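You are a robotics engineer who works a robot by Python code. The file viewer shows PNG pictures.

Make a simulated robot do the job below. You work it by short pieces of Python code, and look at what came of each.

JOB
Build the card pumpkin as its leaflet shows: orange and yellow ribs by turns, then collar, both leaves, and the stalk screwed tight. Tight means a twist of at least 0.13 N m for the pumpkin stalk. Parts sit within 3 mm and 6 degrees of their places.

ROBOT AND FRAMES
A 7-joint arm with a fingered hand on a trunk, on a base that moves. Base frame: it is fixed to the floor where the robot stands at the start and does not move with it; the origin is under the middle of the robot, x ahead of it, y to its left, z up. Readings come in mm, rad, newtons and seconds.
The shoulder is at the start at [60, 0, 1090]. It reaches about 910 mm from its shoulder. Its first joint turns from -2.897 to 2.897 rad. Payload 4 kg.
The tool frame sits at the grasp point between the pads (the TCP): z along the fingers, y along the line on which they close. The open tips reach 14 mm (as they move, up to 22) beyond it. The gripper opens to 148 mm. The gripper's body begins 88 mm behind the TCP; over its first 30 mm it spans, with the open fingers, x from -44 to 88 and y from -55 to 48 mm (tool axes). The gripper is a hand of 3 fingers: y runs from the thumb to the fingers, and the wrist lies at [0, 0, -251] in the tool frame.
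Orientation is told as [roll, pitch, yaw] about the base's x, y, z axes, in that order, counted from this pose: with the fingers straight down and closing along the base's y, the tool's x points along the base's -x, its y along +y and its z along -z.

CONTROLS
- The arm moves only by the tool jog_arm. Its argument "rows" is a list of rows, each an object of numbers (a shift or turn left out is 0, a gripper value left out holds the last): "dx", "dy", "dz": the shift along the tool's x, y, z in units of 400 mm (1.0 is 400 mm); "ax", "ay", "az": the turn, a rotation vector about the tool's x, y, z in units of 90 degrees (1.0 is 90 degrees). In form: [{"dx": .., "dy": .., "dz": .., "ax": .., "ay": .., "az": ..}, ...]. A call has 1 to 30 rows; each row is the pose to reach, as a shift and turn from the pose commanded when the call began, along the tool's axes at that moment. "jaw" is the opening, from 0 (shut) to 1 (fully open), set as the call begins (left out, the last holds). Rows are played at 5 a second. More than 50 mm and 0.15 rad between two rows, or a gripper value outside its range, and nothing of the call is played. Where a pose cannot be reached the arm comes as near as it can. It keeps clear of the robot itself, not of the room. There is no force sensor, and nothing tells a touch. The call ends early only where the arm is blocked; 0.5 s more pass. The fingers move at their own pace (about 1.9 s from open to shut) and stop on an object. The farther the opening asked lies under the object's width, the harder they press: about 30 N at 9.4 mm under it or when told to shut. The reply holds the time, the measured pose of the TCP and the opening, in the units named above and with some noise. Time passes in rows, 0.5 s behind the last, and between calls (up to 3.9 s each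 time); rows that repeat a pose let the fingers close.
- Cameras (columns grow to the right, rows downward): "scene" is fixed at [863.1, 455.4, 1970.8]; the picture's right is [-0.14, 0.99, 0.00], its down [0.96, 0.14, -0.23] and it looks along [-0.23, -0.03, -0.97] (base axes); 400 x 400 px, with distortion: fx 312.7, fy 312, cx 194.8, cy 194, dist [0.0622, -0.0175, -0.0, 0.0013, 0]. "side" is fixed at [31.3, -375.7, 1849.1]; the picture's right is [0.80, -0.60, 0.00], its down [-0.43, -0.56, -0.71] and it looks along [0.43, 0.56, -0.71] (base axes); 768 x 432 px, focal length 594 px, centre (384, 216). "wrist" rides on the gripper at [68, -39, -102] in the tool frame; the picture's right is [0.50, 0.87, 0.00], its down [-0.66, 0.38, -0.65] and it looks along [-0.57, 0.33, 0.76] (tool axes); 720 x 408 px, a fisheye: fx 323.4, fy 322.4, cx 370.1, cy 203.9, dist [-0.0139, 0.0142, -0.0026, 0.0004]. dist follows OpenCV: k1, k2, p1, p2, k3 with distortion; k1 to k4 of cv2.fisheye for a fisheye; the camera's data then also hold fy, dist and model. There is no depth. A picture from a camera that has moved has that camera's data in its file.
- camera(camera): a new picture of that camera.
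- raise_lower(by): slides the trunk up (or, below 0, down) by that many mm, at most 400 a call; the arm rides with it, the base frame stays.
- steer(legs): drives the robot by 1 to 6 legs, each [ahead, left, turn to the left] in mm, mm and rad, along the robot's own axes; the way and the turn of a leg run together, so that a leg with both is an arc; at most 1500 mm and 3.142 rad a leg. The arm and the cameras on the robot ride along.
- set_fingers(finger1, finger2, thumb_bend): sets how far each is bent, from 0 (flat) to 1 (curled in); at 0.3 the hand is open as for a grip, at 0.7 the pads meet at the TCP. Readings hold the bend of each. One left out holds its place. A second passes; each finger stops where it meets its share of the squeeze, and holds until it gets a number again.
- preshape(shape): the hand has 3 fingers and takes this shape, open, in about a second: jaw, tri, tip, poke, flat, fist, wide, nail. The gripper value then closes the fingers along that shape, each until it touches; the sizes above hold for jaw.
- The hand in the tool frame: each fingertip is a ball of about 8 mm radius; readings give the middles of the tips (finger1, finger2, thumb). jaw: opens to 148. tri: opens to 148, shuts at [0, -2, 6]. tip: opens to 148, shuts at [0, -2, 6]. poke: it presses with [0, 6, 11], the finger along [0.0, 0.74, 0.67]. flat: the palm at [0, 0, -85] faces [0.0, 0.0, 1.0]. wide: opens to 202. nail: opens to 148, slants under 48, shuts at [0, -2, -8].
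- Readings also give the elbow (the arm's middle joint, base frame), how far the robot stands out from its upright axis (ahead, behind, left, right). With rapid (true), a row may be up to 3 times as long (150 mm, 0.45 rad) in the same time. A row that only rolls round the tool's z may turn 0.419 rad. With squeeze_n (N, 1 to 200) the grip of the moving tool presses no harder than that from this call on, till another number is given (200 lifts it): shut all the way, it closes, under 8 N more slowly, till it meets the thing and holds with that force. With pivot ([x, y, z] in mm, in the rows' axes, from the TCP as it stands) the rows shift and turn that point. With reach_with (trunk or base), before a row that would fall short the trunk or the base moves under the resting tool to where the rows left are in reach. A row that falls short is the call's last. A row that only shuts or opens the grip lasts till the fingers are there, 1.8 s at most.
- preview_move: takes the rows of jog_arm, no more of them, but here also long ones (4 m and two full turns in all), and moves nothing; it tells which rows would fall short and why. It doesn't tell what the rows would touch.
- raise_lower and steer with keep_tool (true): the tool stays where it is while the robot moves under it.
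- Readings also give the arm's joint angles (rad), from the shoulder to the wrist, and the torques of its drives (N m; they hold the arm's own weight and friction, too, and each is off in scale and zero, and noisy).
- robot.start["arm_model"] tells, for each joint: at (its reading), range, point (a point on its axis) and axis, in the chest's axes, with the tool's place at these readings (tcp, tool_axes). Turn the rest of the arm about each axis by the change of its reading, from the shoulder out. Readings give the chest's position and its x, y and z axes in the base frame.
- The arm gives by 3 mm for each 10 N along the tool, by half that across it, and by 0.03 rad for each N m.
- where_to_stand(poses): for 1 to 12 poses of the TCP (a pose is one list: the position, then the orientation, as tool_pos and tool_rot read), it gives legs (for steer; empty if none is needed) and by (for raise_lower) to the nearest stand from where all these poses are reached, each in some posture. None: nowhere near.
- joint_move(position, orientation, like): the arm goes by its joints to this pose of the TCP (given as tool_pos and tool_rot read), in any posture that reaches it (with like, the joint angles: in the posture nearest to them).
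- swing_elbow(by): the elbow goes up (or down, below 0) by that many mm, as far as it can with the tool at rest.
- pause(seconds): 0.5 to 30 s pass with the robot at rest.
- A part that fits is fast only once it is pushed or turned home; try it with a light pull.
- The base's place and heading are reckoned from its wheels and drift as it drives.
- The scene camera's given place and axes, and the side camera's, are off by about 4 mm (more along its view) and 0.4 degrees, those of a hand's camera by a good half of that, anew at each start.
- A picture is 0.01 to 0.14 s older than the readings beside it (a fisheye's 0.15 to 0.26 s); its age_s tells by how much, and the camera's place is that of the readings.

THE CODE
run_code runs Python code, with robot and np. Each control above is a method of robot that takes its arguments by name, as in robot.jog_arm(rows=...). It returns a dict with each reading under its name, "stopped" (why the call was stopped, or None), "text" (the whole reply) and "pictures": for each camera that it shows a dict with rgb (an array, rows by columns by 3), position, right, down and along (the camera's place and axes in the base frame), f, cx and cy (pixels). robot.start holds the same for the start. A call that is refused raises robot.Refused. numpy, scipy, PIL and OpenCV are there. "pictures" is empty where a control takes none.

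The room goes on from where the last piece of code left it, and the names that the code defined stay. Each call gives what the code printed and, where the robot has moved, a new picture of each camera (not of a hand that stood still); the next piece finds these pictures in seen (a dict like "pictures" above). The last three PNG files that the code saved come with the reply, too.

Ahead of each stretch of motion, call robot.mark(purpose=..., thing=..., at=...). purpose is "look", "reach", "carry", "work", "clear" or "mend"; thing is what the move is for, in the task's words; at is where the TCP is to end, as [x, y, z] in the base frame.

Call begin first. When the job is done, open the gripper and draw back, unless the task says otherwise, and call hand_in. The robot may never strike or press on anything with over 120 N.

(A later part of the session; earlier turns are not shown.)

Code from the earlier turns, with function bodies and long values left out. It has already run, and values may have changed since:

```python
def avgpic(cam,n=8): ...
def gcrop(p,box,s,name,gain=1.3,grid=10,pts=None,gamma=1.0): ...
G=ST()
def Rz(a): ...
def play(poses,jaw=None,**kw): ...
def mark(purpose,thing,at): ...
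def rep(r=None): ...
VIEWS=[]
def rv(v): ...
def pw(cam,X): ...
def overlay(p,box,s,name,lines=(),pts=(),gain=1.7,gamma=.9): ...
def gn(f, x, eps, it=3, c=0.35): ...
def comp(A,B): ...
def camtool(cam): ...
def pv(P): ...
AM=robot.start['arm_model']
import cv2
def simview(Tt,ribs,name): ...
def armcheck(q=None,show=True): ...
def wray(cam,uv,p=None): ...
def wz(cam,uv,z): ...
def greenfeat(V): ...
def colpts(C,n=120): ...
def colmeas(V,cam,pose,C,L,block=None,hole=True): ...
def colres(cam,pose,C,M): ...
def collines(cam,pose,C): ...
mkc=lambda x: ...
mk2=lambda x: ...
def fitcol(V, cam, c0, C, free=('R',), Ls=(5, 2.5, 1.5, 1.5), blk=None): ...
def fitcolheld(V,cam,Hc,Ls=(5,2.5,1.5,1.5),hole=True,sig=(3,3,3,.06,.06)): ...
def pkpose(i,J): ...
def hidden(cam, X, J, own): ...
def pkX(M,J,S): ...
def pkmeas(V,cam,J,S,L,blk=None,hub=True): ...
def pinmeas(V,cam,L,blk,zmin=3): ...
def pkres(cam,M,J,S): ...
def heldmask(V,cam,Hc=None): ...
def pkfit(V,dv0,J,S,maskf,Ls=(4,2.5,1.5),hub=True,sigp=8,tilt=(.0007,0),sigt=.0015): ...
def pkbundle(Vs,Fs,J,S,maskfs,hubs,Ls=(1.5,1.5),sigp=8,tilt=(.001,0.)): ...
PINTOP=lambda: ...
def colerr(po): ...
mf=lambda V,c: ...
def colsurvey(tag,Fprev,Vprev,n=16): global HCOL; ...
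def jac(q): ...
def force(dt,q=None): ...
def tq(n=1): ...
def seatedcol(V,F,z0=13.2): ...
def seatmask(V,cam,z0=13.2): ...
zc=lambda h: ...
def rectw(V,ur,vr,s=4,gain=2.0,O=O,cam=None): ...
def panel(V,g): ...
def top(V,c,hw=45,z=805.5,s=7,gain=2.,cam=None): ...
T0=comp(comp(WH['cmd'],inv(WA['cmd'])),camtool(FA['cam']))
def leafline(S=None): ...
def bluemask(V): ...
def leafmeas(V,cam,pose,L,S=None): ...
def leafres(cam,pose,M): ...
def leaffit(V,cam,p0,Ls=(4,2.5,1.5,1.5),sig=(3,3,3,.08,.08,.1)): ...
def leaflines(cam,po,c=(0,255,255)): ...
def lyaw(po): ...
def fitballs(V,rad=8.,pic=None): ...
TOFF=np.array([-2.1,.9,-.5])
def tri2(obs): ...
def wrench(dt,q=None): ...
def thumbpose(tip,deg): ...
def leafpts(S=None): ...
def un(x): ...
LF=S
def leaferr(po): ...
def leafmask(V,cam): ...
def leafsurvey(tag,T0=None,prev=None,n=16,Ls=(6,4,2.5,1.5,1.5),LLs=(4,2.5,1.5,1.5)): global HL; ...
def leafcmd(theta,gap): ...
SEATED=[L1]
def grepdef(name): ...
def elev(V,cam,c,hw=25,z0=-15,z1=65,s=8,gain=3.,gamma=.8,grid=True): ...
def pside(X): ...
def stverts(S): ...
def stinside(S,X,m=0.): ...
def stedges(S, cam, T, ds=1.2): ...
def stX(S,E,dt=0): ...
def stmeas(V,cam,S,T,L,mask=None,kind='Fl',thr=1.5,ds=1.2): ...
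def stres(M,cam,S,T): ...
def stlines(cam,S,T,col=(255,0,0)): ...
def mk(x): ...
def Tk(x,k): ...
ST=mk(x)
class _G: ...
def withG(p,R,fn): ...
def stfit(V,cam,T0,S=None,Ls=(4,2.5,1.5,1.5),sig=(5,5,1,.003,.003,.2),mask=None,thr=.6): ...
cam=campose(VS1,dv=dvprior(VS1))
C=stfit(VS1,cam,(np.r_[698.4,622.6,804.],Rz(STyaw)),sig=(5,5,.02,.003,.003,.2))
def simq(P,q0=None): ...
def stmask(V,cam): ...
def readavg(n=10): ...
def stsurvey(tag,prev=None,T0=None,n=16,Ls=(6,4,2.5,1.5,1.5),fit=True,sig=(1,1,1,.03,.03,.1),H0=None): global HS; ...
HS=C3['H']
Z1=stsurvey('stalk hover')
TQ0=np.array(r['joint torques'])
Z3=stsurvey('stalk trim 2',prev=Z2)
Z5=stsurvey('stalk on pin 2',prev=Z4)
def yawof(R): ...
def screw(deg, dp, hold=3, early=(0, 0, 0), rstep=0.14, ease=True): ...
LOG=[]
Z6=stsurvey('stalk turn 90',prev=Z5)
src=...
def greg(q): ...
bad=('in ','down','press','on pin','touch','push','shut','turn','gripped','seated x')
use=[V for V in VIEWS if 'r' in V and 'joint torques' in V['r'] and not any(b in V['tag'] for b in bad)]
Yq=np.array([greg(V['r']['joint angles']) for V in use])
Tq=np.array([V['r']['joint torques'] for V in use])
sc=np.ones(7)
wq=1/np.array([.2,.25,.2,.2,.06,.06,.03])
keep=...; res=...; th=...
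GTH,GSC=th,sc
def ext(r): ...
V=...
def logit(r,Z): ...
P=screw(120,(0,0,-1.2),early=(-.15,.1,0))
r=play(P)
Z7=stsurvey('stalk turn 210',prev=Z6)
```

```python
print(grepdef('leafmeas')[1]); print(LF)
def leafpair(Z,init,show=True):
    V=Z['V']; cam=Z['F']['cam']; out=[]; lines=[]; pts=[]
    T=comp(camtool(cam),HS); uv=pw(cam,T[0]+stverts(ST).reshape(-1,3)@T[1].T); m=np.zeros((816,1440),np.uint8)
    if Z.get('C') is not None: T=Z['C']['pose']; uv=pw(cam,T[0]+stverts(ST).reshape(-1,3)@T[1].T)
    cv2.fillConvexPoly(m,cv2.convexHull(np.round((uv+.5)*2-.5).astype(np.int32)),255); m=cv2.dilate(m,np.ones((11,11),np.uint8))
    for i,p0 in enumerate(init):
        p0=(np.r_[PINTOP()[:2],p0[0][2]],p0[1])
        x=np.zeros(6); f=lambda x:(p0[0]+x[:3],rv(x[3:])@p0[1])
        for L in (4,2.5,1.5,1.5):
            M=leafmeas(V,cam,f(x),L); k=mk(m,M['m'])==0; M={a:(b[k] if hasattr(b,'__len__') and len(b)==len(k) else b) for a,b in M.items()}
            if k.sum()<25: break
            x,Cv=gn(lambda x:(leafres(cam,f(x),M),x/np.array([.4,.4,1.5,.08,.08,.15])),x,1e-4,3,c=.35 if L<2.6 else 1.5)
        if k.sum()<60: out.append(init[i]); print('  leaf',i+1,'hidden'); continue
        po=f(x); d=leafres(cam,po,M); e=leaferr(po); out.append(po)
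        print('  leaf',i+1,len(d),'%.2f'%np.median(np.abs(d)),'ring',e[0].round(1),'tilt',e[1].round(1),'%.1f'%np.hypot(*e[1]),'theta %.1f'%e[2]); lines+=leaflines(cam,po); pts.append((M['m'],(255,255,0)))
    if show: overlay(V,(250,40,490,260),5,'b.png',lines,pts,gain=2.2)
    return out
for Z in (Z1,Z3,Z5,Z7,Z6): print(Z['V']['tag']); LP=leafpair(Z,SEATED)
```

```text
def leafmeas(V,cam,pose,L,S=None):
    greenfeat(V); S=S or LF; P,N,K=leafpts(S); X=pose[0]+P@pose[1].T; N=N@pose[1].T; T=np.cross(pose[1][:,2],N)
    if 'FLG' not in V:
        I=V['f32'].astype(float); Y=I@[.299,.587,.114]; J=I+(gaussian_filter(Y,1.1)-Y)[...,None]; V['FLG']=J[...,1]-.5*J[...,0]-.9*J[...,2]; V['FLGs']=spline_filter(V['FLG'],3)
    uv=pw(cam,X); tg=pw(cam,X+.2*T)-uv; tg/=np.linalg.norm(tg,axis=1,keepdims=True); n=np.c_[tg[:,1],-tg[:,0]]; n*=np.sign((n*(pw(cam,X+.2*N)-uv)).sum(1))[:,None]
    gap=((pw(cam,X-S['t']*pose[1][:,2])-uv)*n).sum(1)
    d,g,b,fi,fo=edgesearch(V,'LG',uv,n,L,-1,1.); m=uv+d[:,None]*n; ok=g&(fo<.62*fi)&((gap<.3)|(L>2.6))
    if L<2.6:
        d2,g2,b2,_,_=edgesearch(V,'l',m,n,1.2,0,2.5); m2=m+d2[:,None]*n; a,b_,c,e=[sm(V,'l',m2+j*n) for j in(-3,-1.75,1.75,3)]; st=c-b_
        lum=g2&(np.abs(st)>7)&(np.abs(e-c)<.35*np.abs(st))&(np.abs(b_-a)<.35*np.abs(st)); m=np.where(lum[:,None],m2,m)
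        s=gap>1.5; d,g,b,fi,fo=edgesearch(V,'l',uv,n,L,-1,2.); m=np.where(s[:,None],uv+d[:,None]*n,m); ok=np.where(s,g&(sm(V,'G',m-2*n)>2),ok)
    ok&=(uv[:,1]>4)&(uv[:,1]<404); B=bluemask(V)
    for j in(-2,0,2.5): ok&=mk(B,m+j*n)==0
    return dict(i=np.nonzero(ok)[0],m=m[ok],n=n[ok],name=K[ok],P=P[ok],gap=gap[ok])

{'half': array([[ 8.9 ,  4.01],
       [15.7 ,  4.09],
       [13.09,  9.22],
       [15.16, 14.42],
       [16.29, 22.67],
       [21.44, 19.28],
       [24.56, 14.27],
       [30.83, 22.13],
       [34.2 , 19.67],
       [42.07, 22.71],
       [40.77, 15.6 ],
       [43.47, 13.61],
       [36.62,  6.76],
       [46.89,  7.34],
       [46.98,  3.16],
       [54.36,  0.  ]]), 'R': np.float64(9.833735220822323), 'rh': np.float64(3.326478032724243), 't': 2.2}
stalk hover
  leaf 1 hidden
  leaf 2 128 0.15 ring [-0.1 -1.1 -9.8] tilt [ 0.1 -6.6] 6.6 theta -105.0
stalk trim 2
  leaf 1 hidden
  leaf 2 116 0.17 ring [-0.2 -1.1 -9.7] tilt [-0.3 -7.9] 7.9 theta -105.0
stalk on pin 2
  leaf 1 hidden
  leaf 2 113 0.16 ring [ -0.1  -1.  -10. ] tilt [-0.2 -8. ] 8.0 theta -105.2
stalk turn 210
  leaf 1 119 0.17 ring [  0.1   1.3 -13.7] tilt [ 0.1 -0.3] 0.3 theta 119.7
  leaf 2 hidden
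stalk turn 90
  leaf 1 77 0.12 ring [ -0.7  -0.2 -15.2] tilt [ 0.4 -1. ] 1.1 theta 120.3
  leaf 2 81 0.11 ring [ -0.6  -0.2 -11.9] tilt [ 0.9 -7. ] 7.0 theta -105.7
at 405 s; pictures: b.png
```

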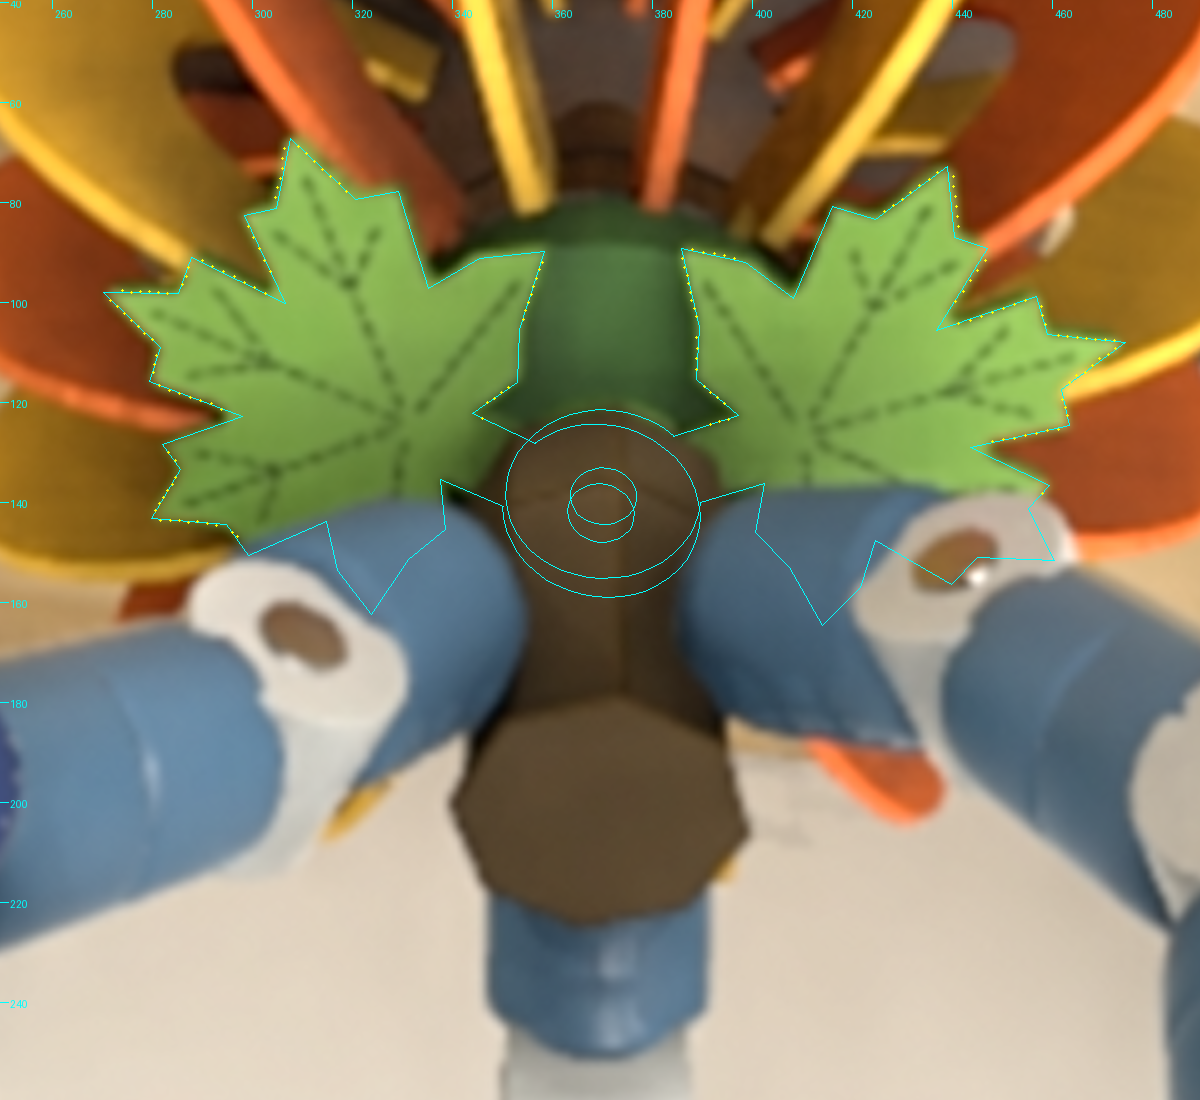

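```python
print(G.last["joints allow a turn about the tool's z of"])
P=screw(130,(0.3,0.3,-.6),early=(.8,1.0,-1.0)); print(pv(P)); mark('work','stalk',P[-1][0])
r=play(P); rep(r); Z8=stsurvey('stalk turn 340',prev=Z7); logit(r,Z8); LP=leafpair(Z8,LP)
```

```text
[2.443, -4.014]
every row is in reach
fingertips at the last pose, as now bent (base frame): [[864.0, 267.0, 977.0], [861.0, 295.0, 977.0], [886.0, 284.0, 978.0]]
t 410.1 stop None pos [870.5 280.5 985. ] err [1.63 1.16 0.07] rot err(mrad) [-1.71 -2.26 -3.42] w 20.0 bend [0.66, 0.66, 0.64] 
  tips [[13.9, 8.2, 5.1], [-14.0, 7.8, 5.1], [1.1, -16.5, 5.6]] q [0.391, 0.984, 0.11, 0.92, -0.099, 1.239, 2.864] tq [-0.48, -12.28, 0.61, -5.55, 0.18, -0.91, 0.09] trunk 5.0
pumpkin n 471 med 0.26 vs expected [ 0.8  1.1  0.9  5.9 -6.8 -7. ] TCP-pin [ 0.66 -0.99 27.31] tool axis [ 0.54 -0.14]
 stalk 127 0.25 in hand [ 1.09 -0.53 32.06] yaw -159.3 foot-pin [ 1.62 -2.08 -4.74] axis [-0.4 -0. ]
F [-3.2 -0.   4. ] res [ 0.1  -0.05  0.01  0.05  0.04 -0.01  0.04]
  leaf 1 hidden
  leaf 2 77 0.13 ring [ -0.1  -0.7 -11.2] tilt [-0.2 -6.4] 6.4 theta -104.7
at 410 s; pictures: scene, wrist, side, a.png, b.png
```

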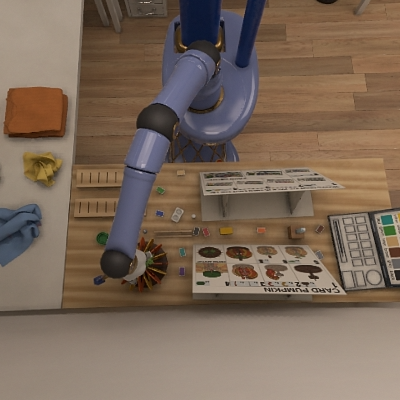

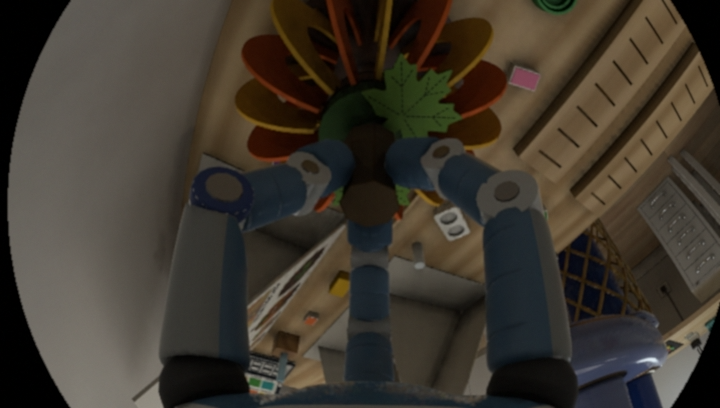

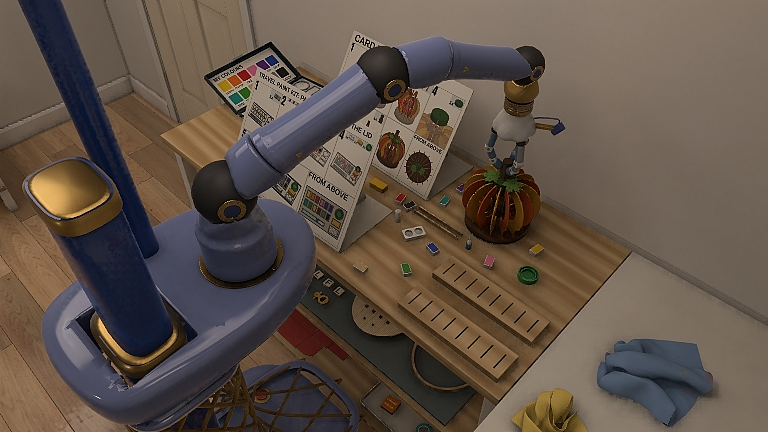

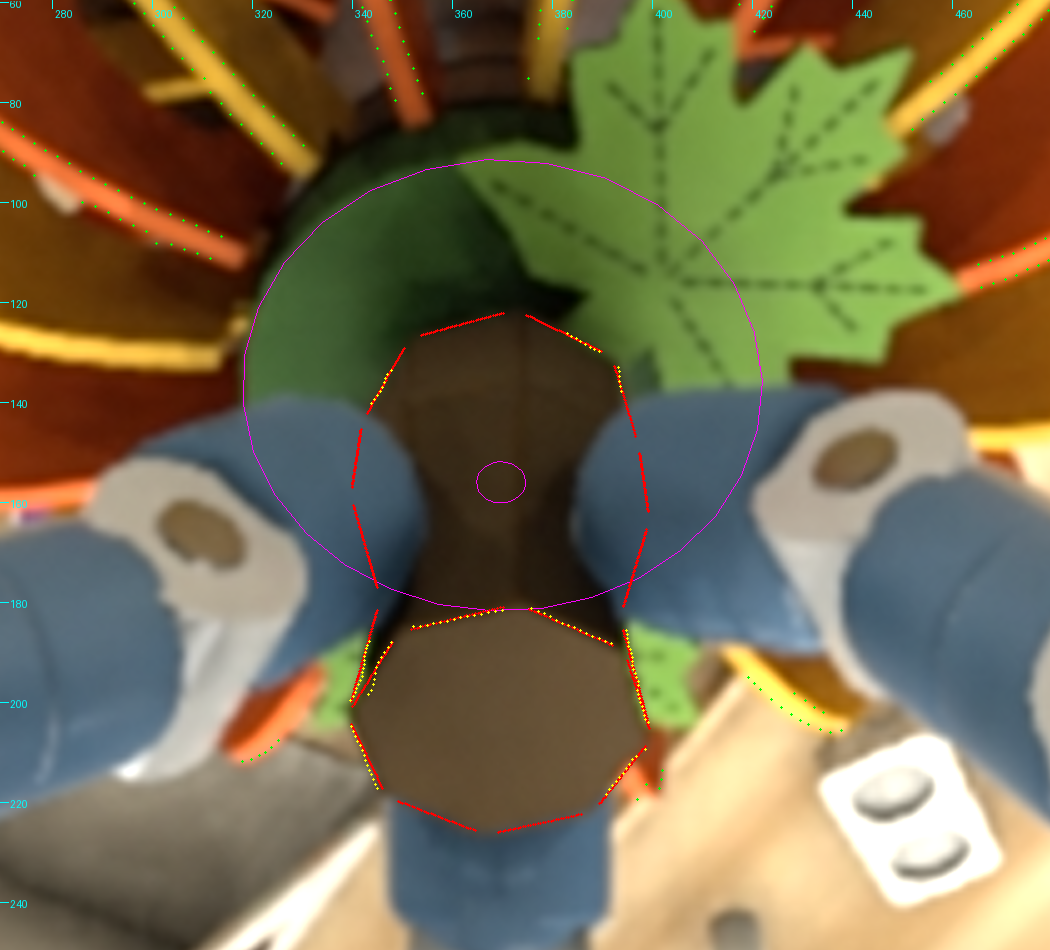

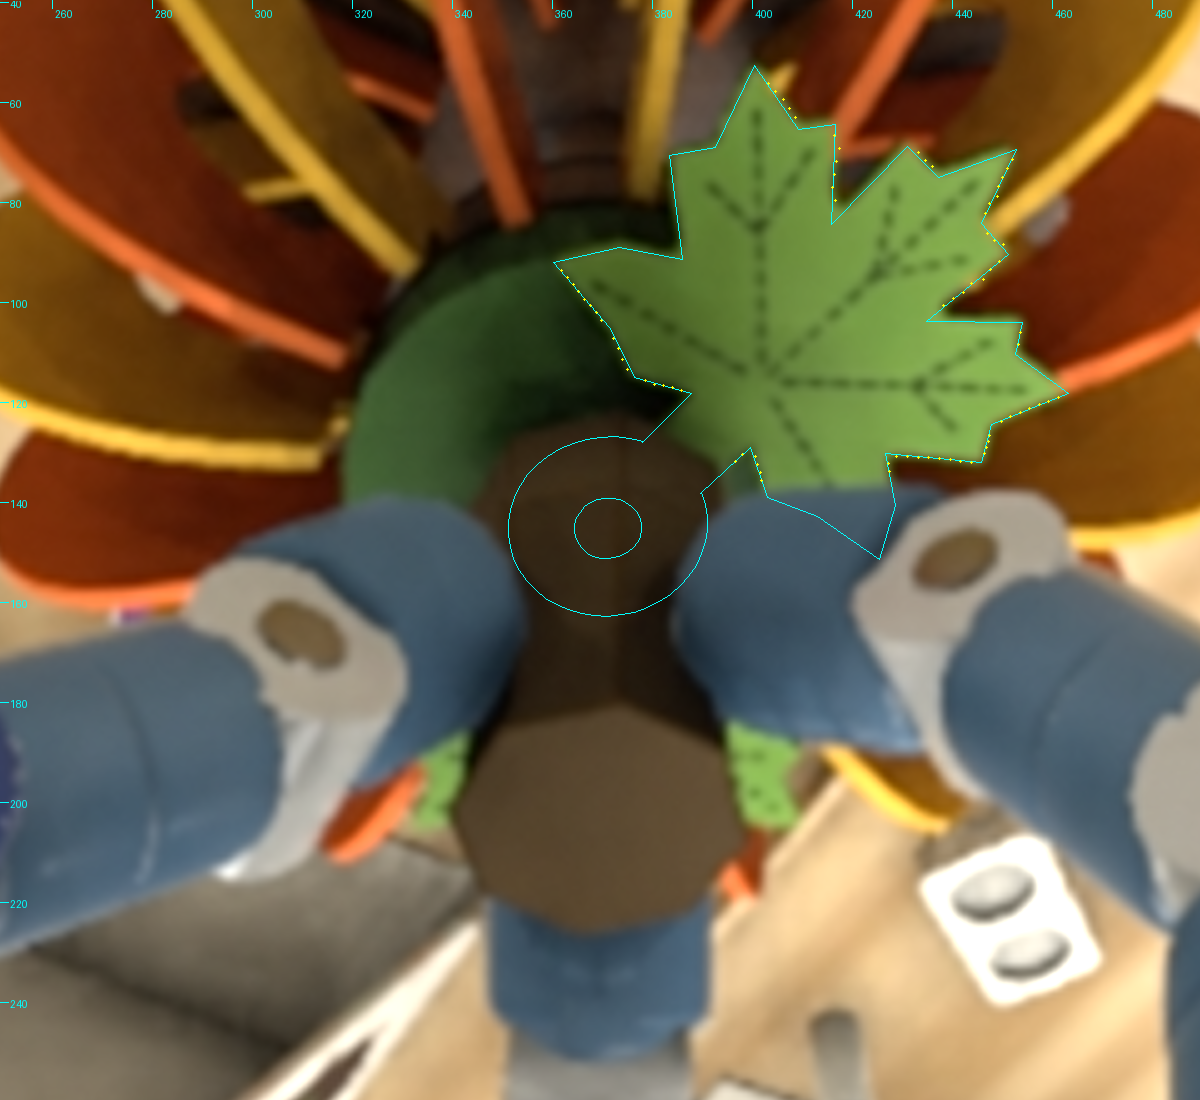

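```python
def unwind(deg,p1,hold=3):
    R0_=G.R.copy(); a=np.radians(deg); a0=.08
    for N in range(1,60):
        k=np.arange(N); v=np.minimum(1,np.minimum(.55+.45*k,.3+.35*(N-1-k)))
        if v.sum()*.4>=a-a0: break
    t=a0+np.cumsum(v)/v.sum()*(a-a0); P=[(G.p.copy(),R0_),(p1,Rz(a0)@R0_)]+[(p1,Rz(s)@R0_) for s in t]
    return P+P[-1:]*hold
print(G.p); p1=np.array([868.0,278.2,G.p[2]+0.3])
P=unwind(337.5,p1); print(len(P),pv(P))
mark('reach','stalk',p1)
r=play(P,jaw=.22,squeeze_n=3); rep(r)
HS0=HS; Hn=(HS[0],Rz(np.radians(337.5))@HS[1])
Z9=stsurvey('stalk regrip 1',prev=Z8,H0=Hn,sig=(2,2,2,.01,.01,.2)); logit(r,Z9); LP=leafpair(Z9,LP)
```

```text
[868.87 279.34 984.93]
22 every row is in reach
fingertips at the last pose, as now bent (base frame): [[858.0, 269.0, 979.0], [865.0, 296.0, 979.0], [885.0, 277.0, 979.0]]
t 415.5 stop None pos [869.8 281.  983.6] err [ 1.8   2.8  -1.63] rot err(mrad) [3.4  1.19 2.28] w 32.4 bend [0.61, 0.61, 0.61] 
  tips [[19.7, 11.3, 6.1], [-20.6, 12.1, 5.9], [1.0, -24.6, 6.5]] q [0.74, 1.196, 1.072, 0.918, -0.963, 1.44, -2.695] tq [0.08, -13.96, 3.97, -3.52, 0.06, -0.06, 0.06] trunk 5.0
pumpkin n 462 med 0.20 vs expected [ 1.5  0.9 -2.2  7.   2.   5.2] TCP-pin [ 0.18 -1.22 26.02] tool axis [0.33 0.07]
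 stalk 226 0.26 in hand [ 1.73 -1.06 30.19] yaw -179.5 foot-pin [ 0.93 -3.14 -4.17] axis [-0.3  0.3]
F [ 0.2  0.1 -0.2] res [ 0.16 -0.18 -0.13  0.07  0.08 -0.04  0.01]
  leaf 1 hidden
  leaf 2 93 0.18 ring [ -0.2  -0.9 -11. ] tilt [-0.3 -6.8] 6.8 theta -105.0
at 416 s; pictures: scene, wrist, side, a.png, b.png
```

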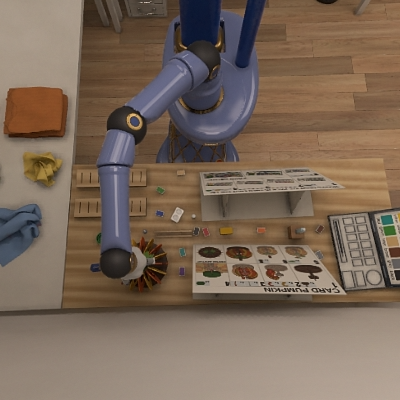

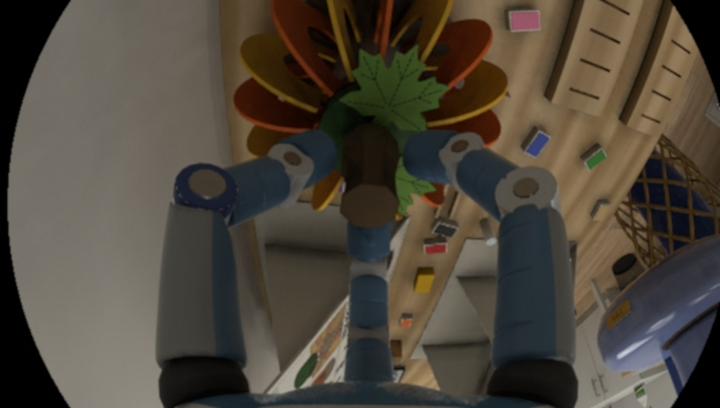

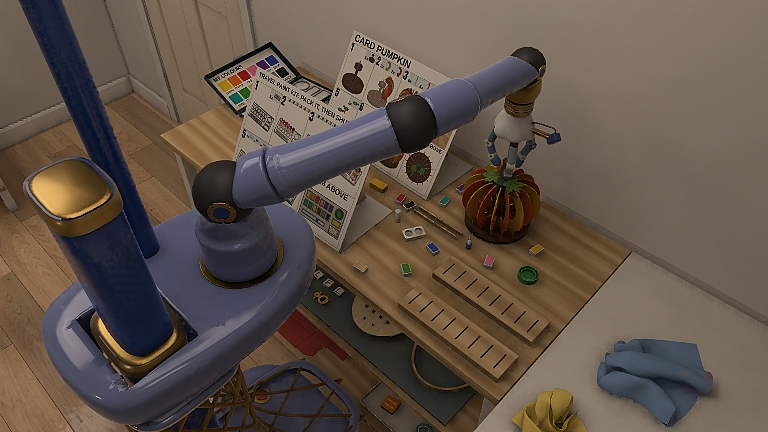

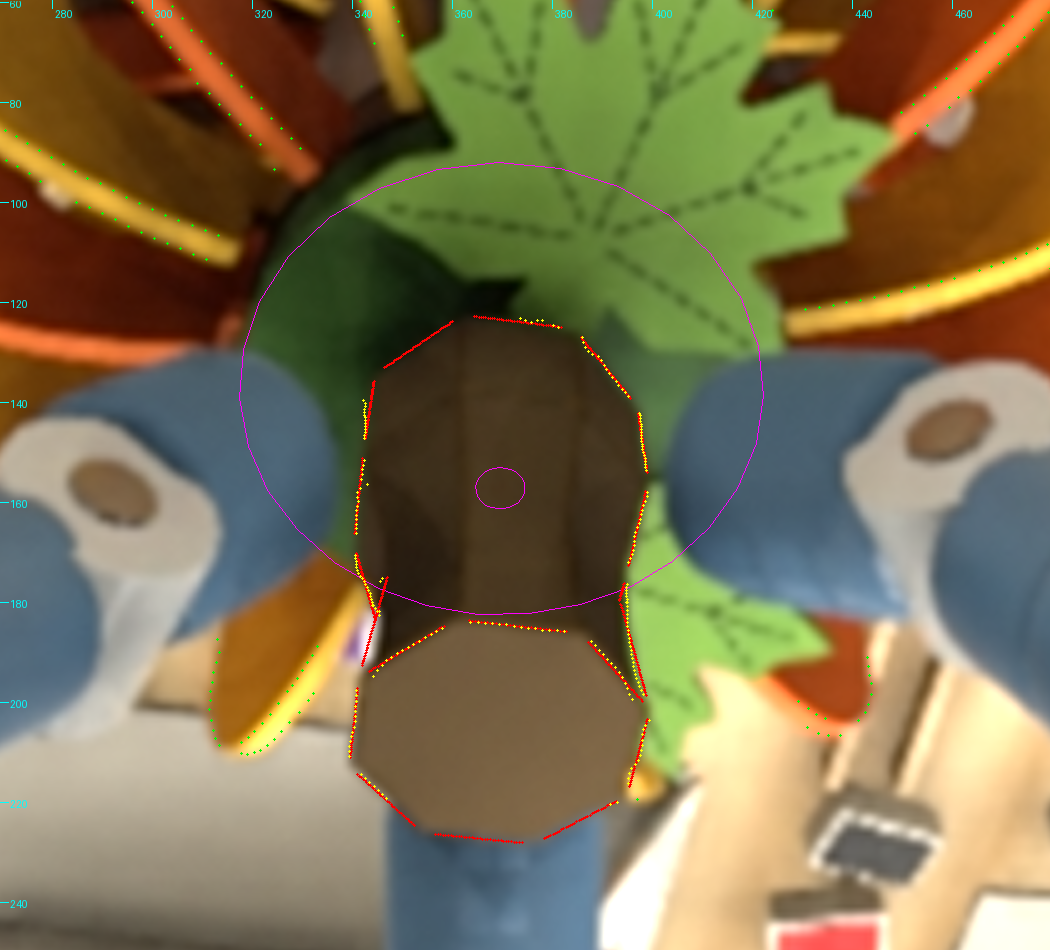

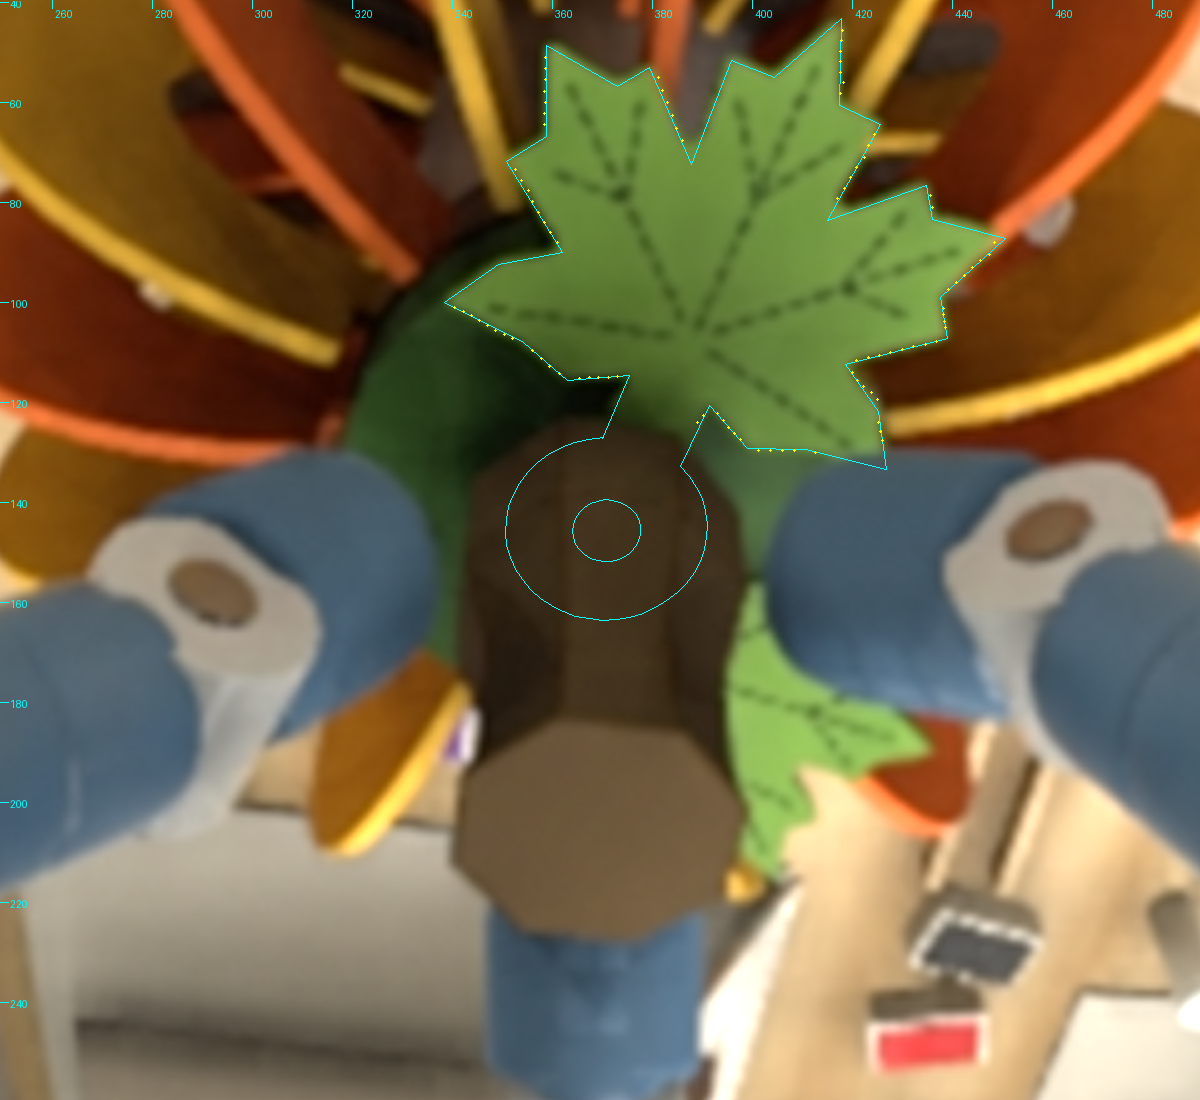

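```python
def footz(Z):
    cam=Z['F']['cam']; X=Z['C']['pose'][0]+Z['C']['pose'][1][:,2]*25; d=X-cam[0]; e=d[:2]/np.linalg.norm(d[:2]); t=(PINTOP()[:2]-X[:2])@e/np.linalg.norm(d[:2])
    return (X+d*t)[2]-25-PINTOP()[2]
print([round(footz(Z),2) for Z in (Z5,Z6,Z7,Z8,Z9)])
HS=Z9['C']['H']; mark('work','stalk',G.p+[0,1,-2])
r=play([(G.p,G.R)],jaw=0,squeeze_n=15); print(ext(r),r['fingertips'])
Zp=Z9
for k,(dp,early) in enumerate([((-.1,0,-.4),(0,-.2,-.7)),((.5,.7,-.5),(0,0,0)),((-.2,.5,-.4),(0,0,0))]):
    r=play(screw(113,dp,early=early,hold=2)); rep(r); Z=stsurvey(f'stalk turn 2.{k}',prev=Zp); logit(r,Z); print('foot %.2f'%footz(Z)); LP=leafpair(Z,LP); Zp=Z
    F,res=ext(r)
    if abs(res[6])>.07 or np.hypot(*F[:2])>5 or F[2]>9: break
```

```text
[np.float64(-7.7), np.float64(-7.32), np.float64(-7.85), np.float64(-8.29), np.float64(-8.43)]
(array([-1.2,  0.4, -3.1]), array([-0.15,  0.28,  0.  , -0.44, -0.01,  0.04, -0.06])) [[14.1, 7.5, 4.7], [-13.9, 9.1, 5.9], [-0.2, -15.9, 5.3]]
t 421.2 stop None pos [868.9 281.3 983. ] err [ 1.    3.3  -1.13] rot err(mrad) [-1.82 -2.38  4.5 ] w 18.8 bend [0.66, 0.66, 0.65] 
  tips [[14.1, 7.5, 4.7], [-14.0, 7.5, 5.8], [-0.3, -16.1, 5.1]] q [0.672, 1.105, 0.819, 0.93, -0.735, 1.346, -0.794] tq [0.12, -14.58, 3.41, -5.05, -0.26, -0.06, 0.02] trunk 5.0
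pumpkin n 440 med 0.15 vs expected [3.  2.7 0.1 3.6 0.8 3.7] TCP-pin [ 0.02  0.09 24.91] tool axis [-0.11 -0.13]
 stalk 152 0.23 in hand [ 1.84 -1.44 29.69] yaw -179.2 foot-pin [-2.38  0.02 -4.78] axis [-0.1  0.1]
F [-0.4  0.8 -1.4] res [-0.11  0.09  0.15  0.05 -0.09  0.02 -0.03]
foot -8.09
  leaf 1 110 0.14 ring [ -1.1   0.1 -14.4] tilt [ 0.2 -0.2] 0.3 theta 120.0
  leaf 2 61 0.12 ring [ -0.7  -0.1 -12.3] tilt [ 0.9 -6.7] 6.7 theta -105.7
t 425.0 stop None pos [869.8 280.  985.1] err [1.4  1.3  1.47] rot err(mrad) [-0.75 -2.73  0.72] w 17.4 bend [0.68, 0.68, 0.65] 
  tips [[10.6, 7.4, 3.5], [-11.5, 3.3, 3.5], [0.2, -12.8, 4.1]] q [0.543, 1.026, 0.471, 0.916, -0.419, 1.276, 1.052] tq [-0.61, -11.61, 1.74, -4.84, 0.24, -0.38, 0.02] trunk 5.0
pumpkin n 510 med 0.16 vs expected [ 0.6  2.8  2.3  0.4 -6.4 -1.4] TCP-pin [ 0.2  -0.21 26.46] tool axis [0.29 0.17]
 stalk 109 0.17 in hand [ 2.28 -1.64 31.08] yaw 175.7 foot-pin [ 1.55  2.43 -4.6 ] axis [-0.4  0.1]
F [-1.4 -0.4  4. ] res [-0.01  0.19 -0.12 -0.27  0.05  0.02 -0.03]
foot -8.60
  leaf 1 108 0.18 ring [  0.1   1.2 -13.9] tilt [-0.1 -0.9] 0.9 theta 118.6
  leaf 2 hidden
t 428.9 stop None pos [868.6 281.9 983.1] err [ 0.4   2.7  -0.13] rot err(mrad) [ 0.23 -1.99 -1.24] w 15.4 bend [0.67, 0.69, 0.66] 
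  tips [[12.9, 7.1, 5.4], [-10.8, 5.1, 3.9], [0.2, -13.3, 4.3]] q [0.398, 0.983, 0.131, 0.929, -0.115, 1.236, 2.897] tq [0.39, -11.98, 0.16, -4.58, -0.34, -0.11, 0.01] trunk 5.0
pumpkin n 473 med 0.22 vs expected [ 0.5  2.3 -0.2  5.  -9.5 -2.8] TCP-pin [-0.32  0.99 25.77] tool axis [ 0.59 -0.05]
 stalk 44 0.26 in hand [ 1.67 -1.2  30.7 ] yaw -179.7 foot-pin [ 1.36 -0.57 -4.91] axis [-1.9  0.6]
F [0.1 1.  3.8] res [-0.06 -0.1   0.29  0.14 -0.12 -0.01 -0.04]
foot -5.70
  leaf 1 hidden
  leaf 2 hidden
at 429 s; pictures: scene, wrist, side, a.png, b.png
```

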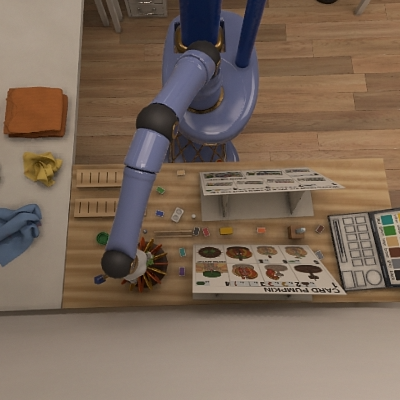

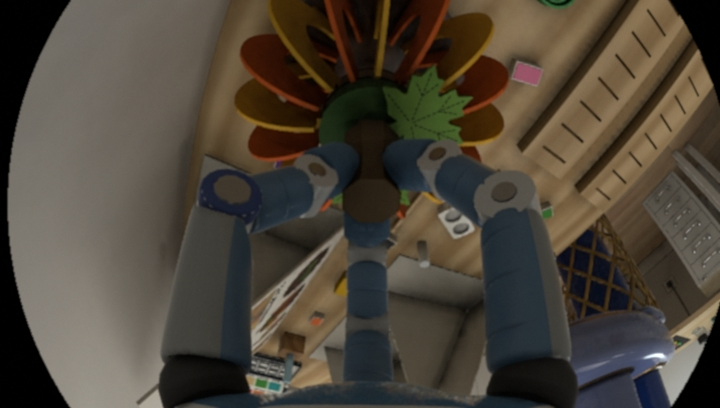

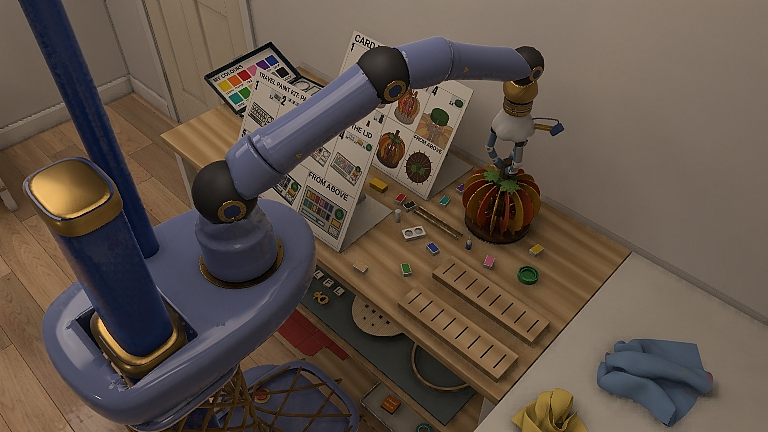

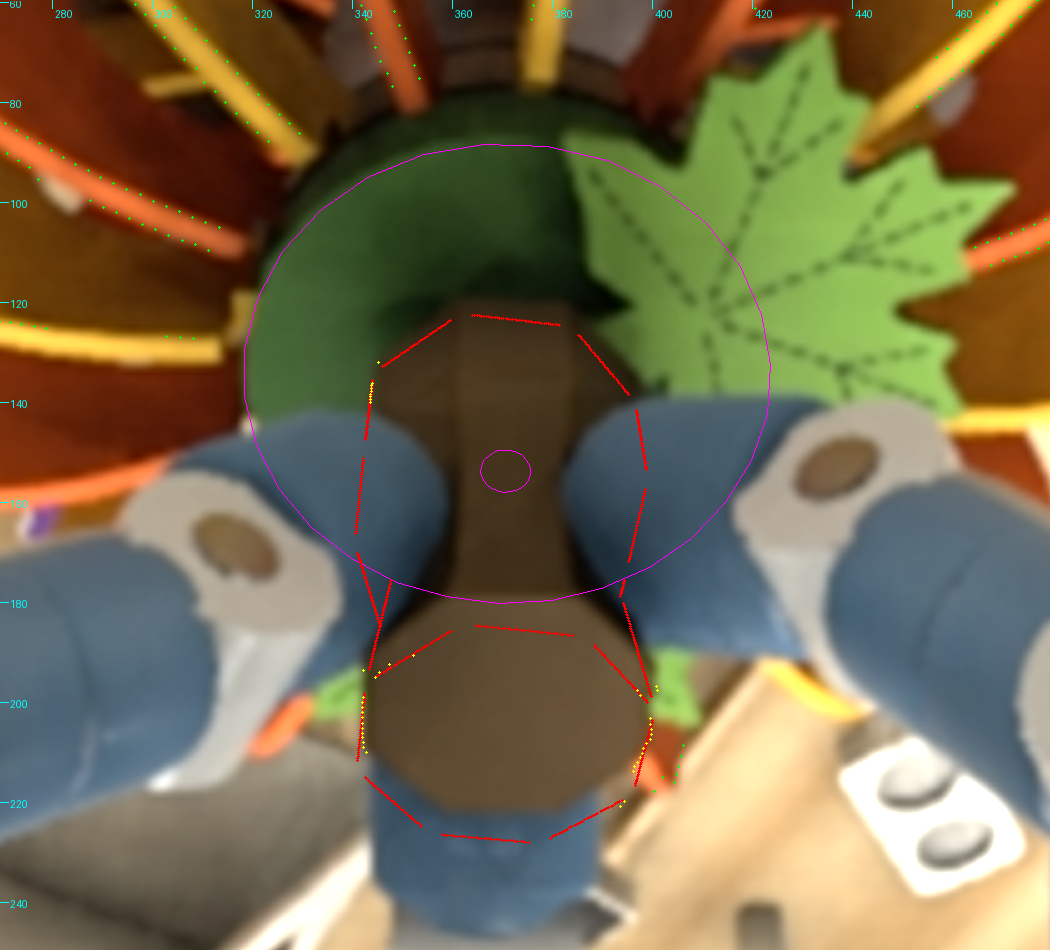

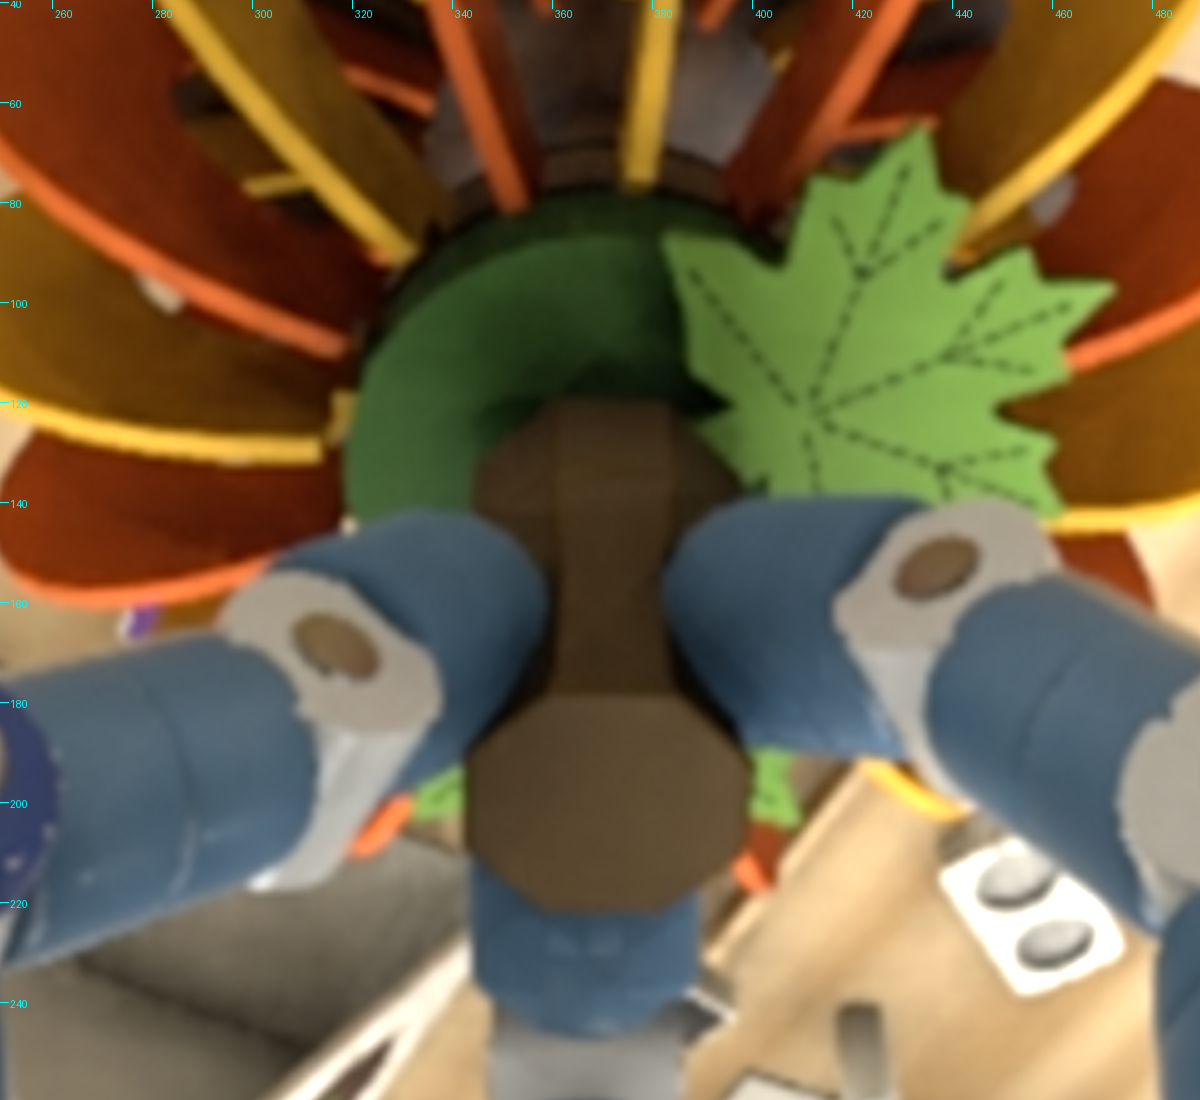

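```python
Z12=Z; Z11=LOG[-2]['Z']; Z10=LOG[-3]['Z']
V=Z12['V']; cam=Z12['F']['cam']
T0=(PINTOP()+[1.6,-1.8,-5.2],camtool(cam)[1]@Rz(np.radians(5))@HS[1])
for yw in (-5,5):
    C=stfit(V,cam,(T0[0],Rz(np.radians(yw))@camtool(cam)[1]@HS[1]),sig=(2,2,2,.01,.01,.2),mask=bluemask(V),Ls=(5,3,2,1.5,1.5)); po=C['pose']
    print(C['n'],C['med'],(C['H'][0]-TOFF).round(2),np.degrees(np.arctan2(C['H'][1][1,0],C['H'][1][0,0])),po[0]-PINTOP(),np.degrees(po[1][:2,2]))
Z12['C']=C; print(footz(Z12))
overlay(V,(290,90,450,250),6,'a.png',[],[stlines(cam,ST,C['pose']),(C['M']['m'],(0,255,0))],gain=3.)
def turned(po,deg): return (po[0],Rz(np.radians(deg))@po[1])
LP=leafpair(Z12,[LP[0],turned(LP[1],-22)])
Ss3=avgpic('side',16); gcrop(Ss3,(460,125,560,225),9,'c.png',gain=1.8,grid=1000)
```

```text
Traceback (most recent call last):
  File "code204", line 1, in <module>
    Z12=Z; Z11=LOG[-2]['Z']; Z10=LOG[-3]['Z']
               ~~~~~~~^^^^^
KeyError: 'Z'
at 429 s; pictures: none, as the robot has not moved
```

```python
SL=[l for l in LOG if isinstance(l,dict) and 'Z' in l]; print(len(SL),len(LOG))
Z12=Z; Z11=SL[-2]['Z']; Z10=SL[-3]['Z']
V=Z12['V']; cam=Z12['F']['cam']
T0=(PINTOP()+[1.6,-1.8,-5.2],camtool(cam)[1]@Rz(np.radians(5))@HS[1])
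for yw in (-5,5):
    C=stfit(V,cam,(T0[0],Rz(np.radians(yw))@camtool(cam)[1]@HS[1]),sig=(2,2,2,.01,.01,.2),mask=bluemask(V),Ls=(5,3,2,1.5,1.5)); po=C['pose']
    print(C['n'],C['med'],(C['H'][0]-TOFF).round(2),np.degrees(np.arctan2(C['H'][1][1,0],C['H'][1][0,0])),po[0]-PINTOP(),np.degrees(po[1][:2,2]))
Z12['C']=C; print(footz(Z12))
overlay(V,(290,90,450,250),6,'a.png',[],[stlines(cam,ST,C['pose']),(C['M']['m'],(0,255,0))],gain=3.)
def turned(po,deg): return (po[0],Rz(np.radians(deg))@po[1])
LP=leafpair(Z12,[LP[0],turned(LP[1],-22)])
Ss3=avgpic('side',16); gcrop(Ss3,(460,125,560,225),9,'c.png',gain=1.8,grid=1000)
```

```text
7 15
102 0.19310144574262234 [ 3.55 -1.56 31.16] 176.1471963797304 [ 1.92 -2.41 -5.36] [-0.83  0.04]
103 0.20135832132714826 [ 3.55 -1.55 31.16] 176.11604885173887 [ 1.91 -2.41 -5.36] [-0.82  0.03]
-9.434808436659523
  leaf 1 hidden
  leaf 2 73 0.23 ring [  0.3  -0.8 -12.9] tilt [-1.7 -3.5] 3.9 theta -125.4
at 429 s; pictures: a.png, b.png, c.png
```

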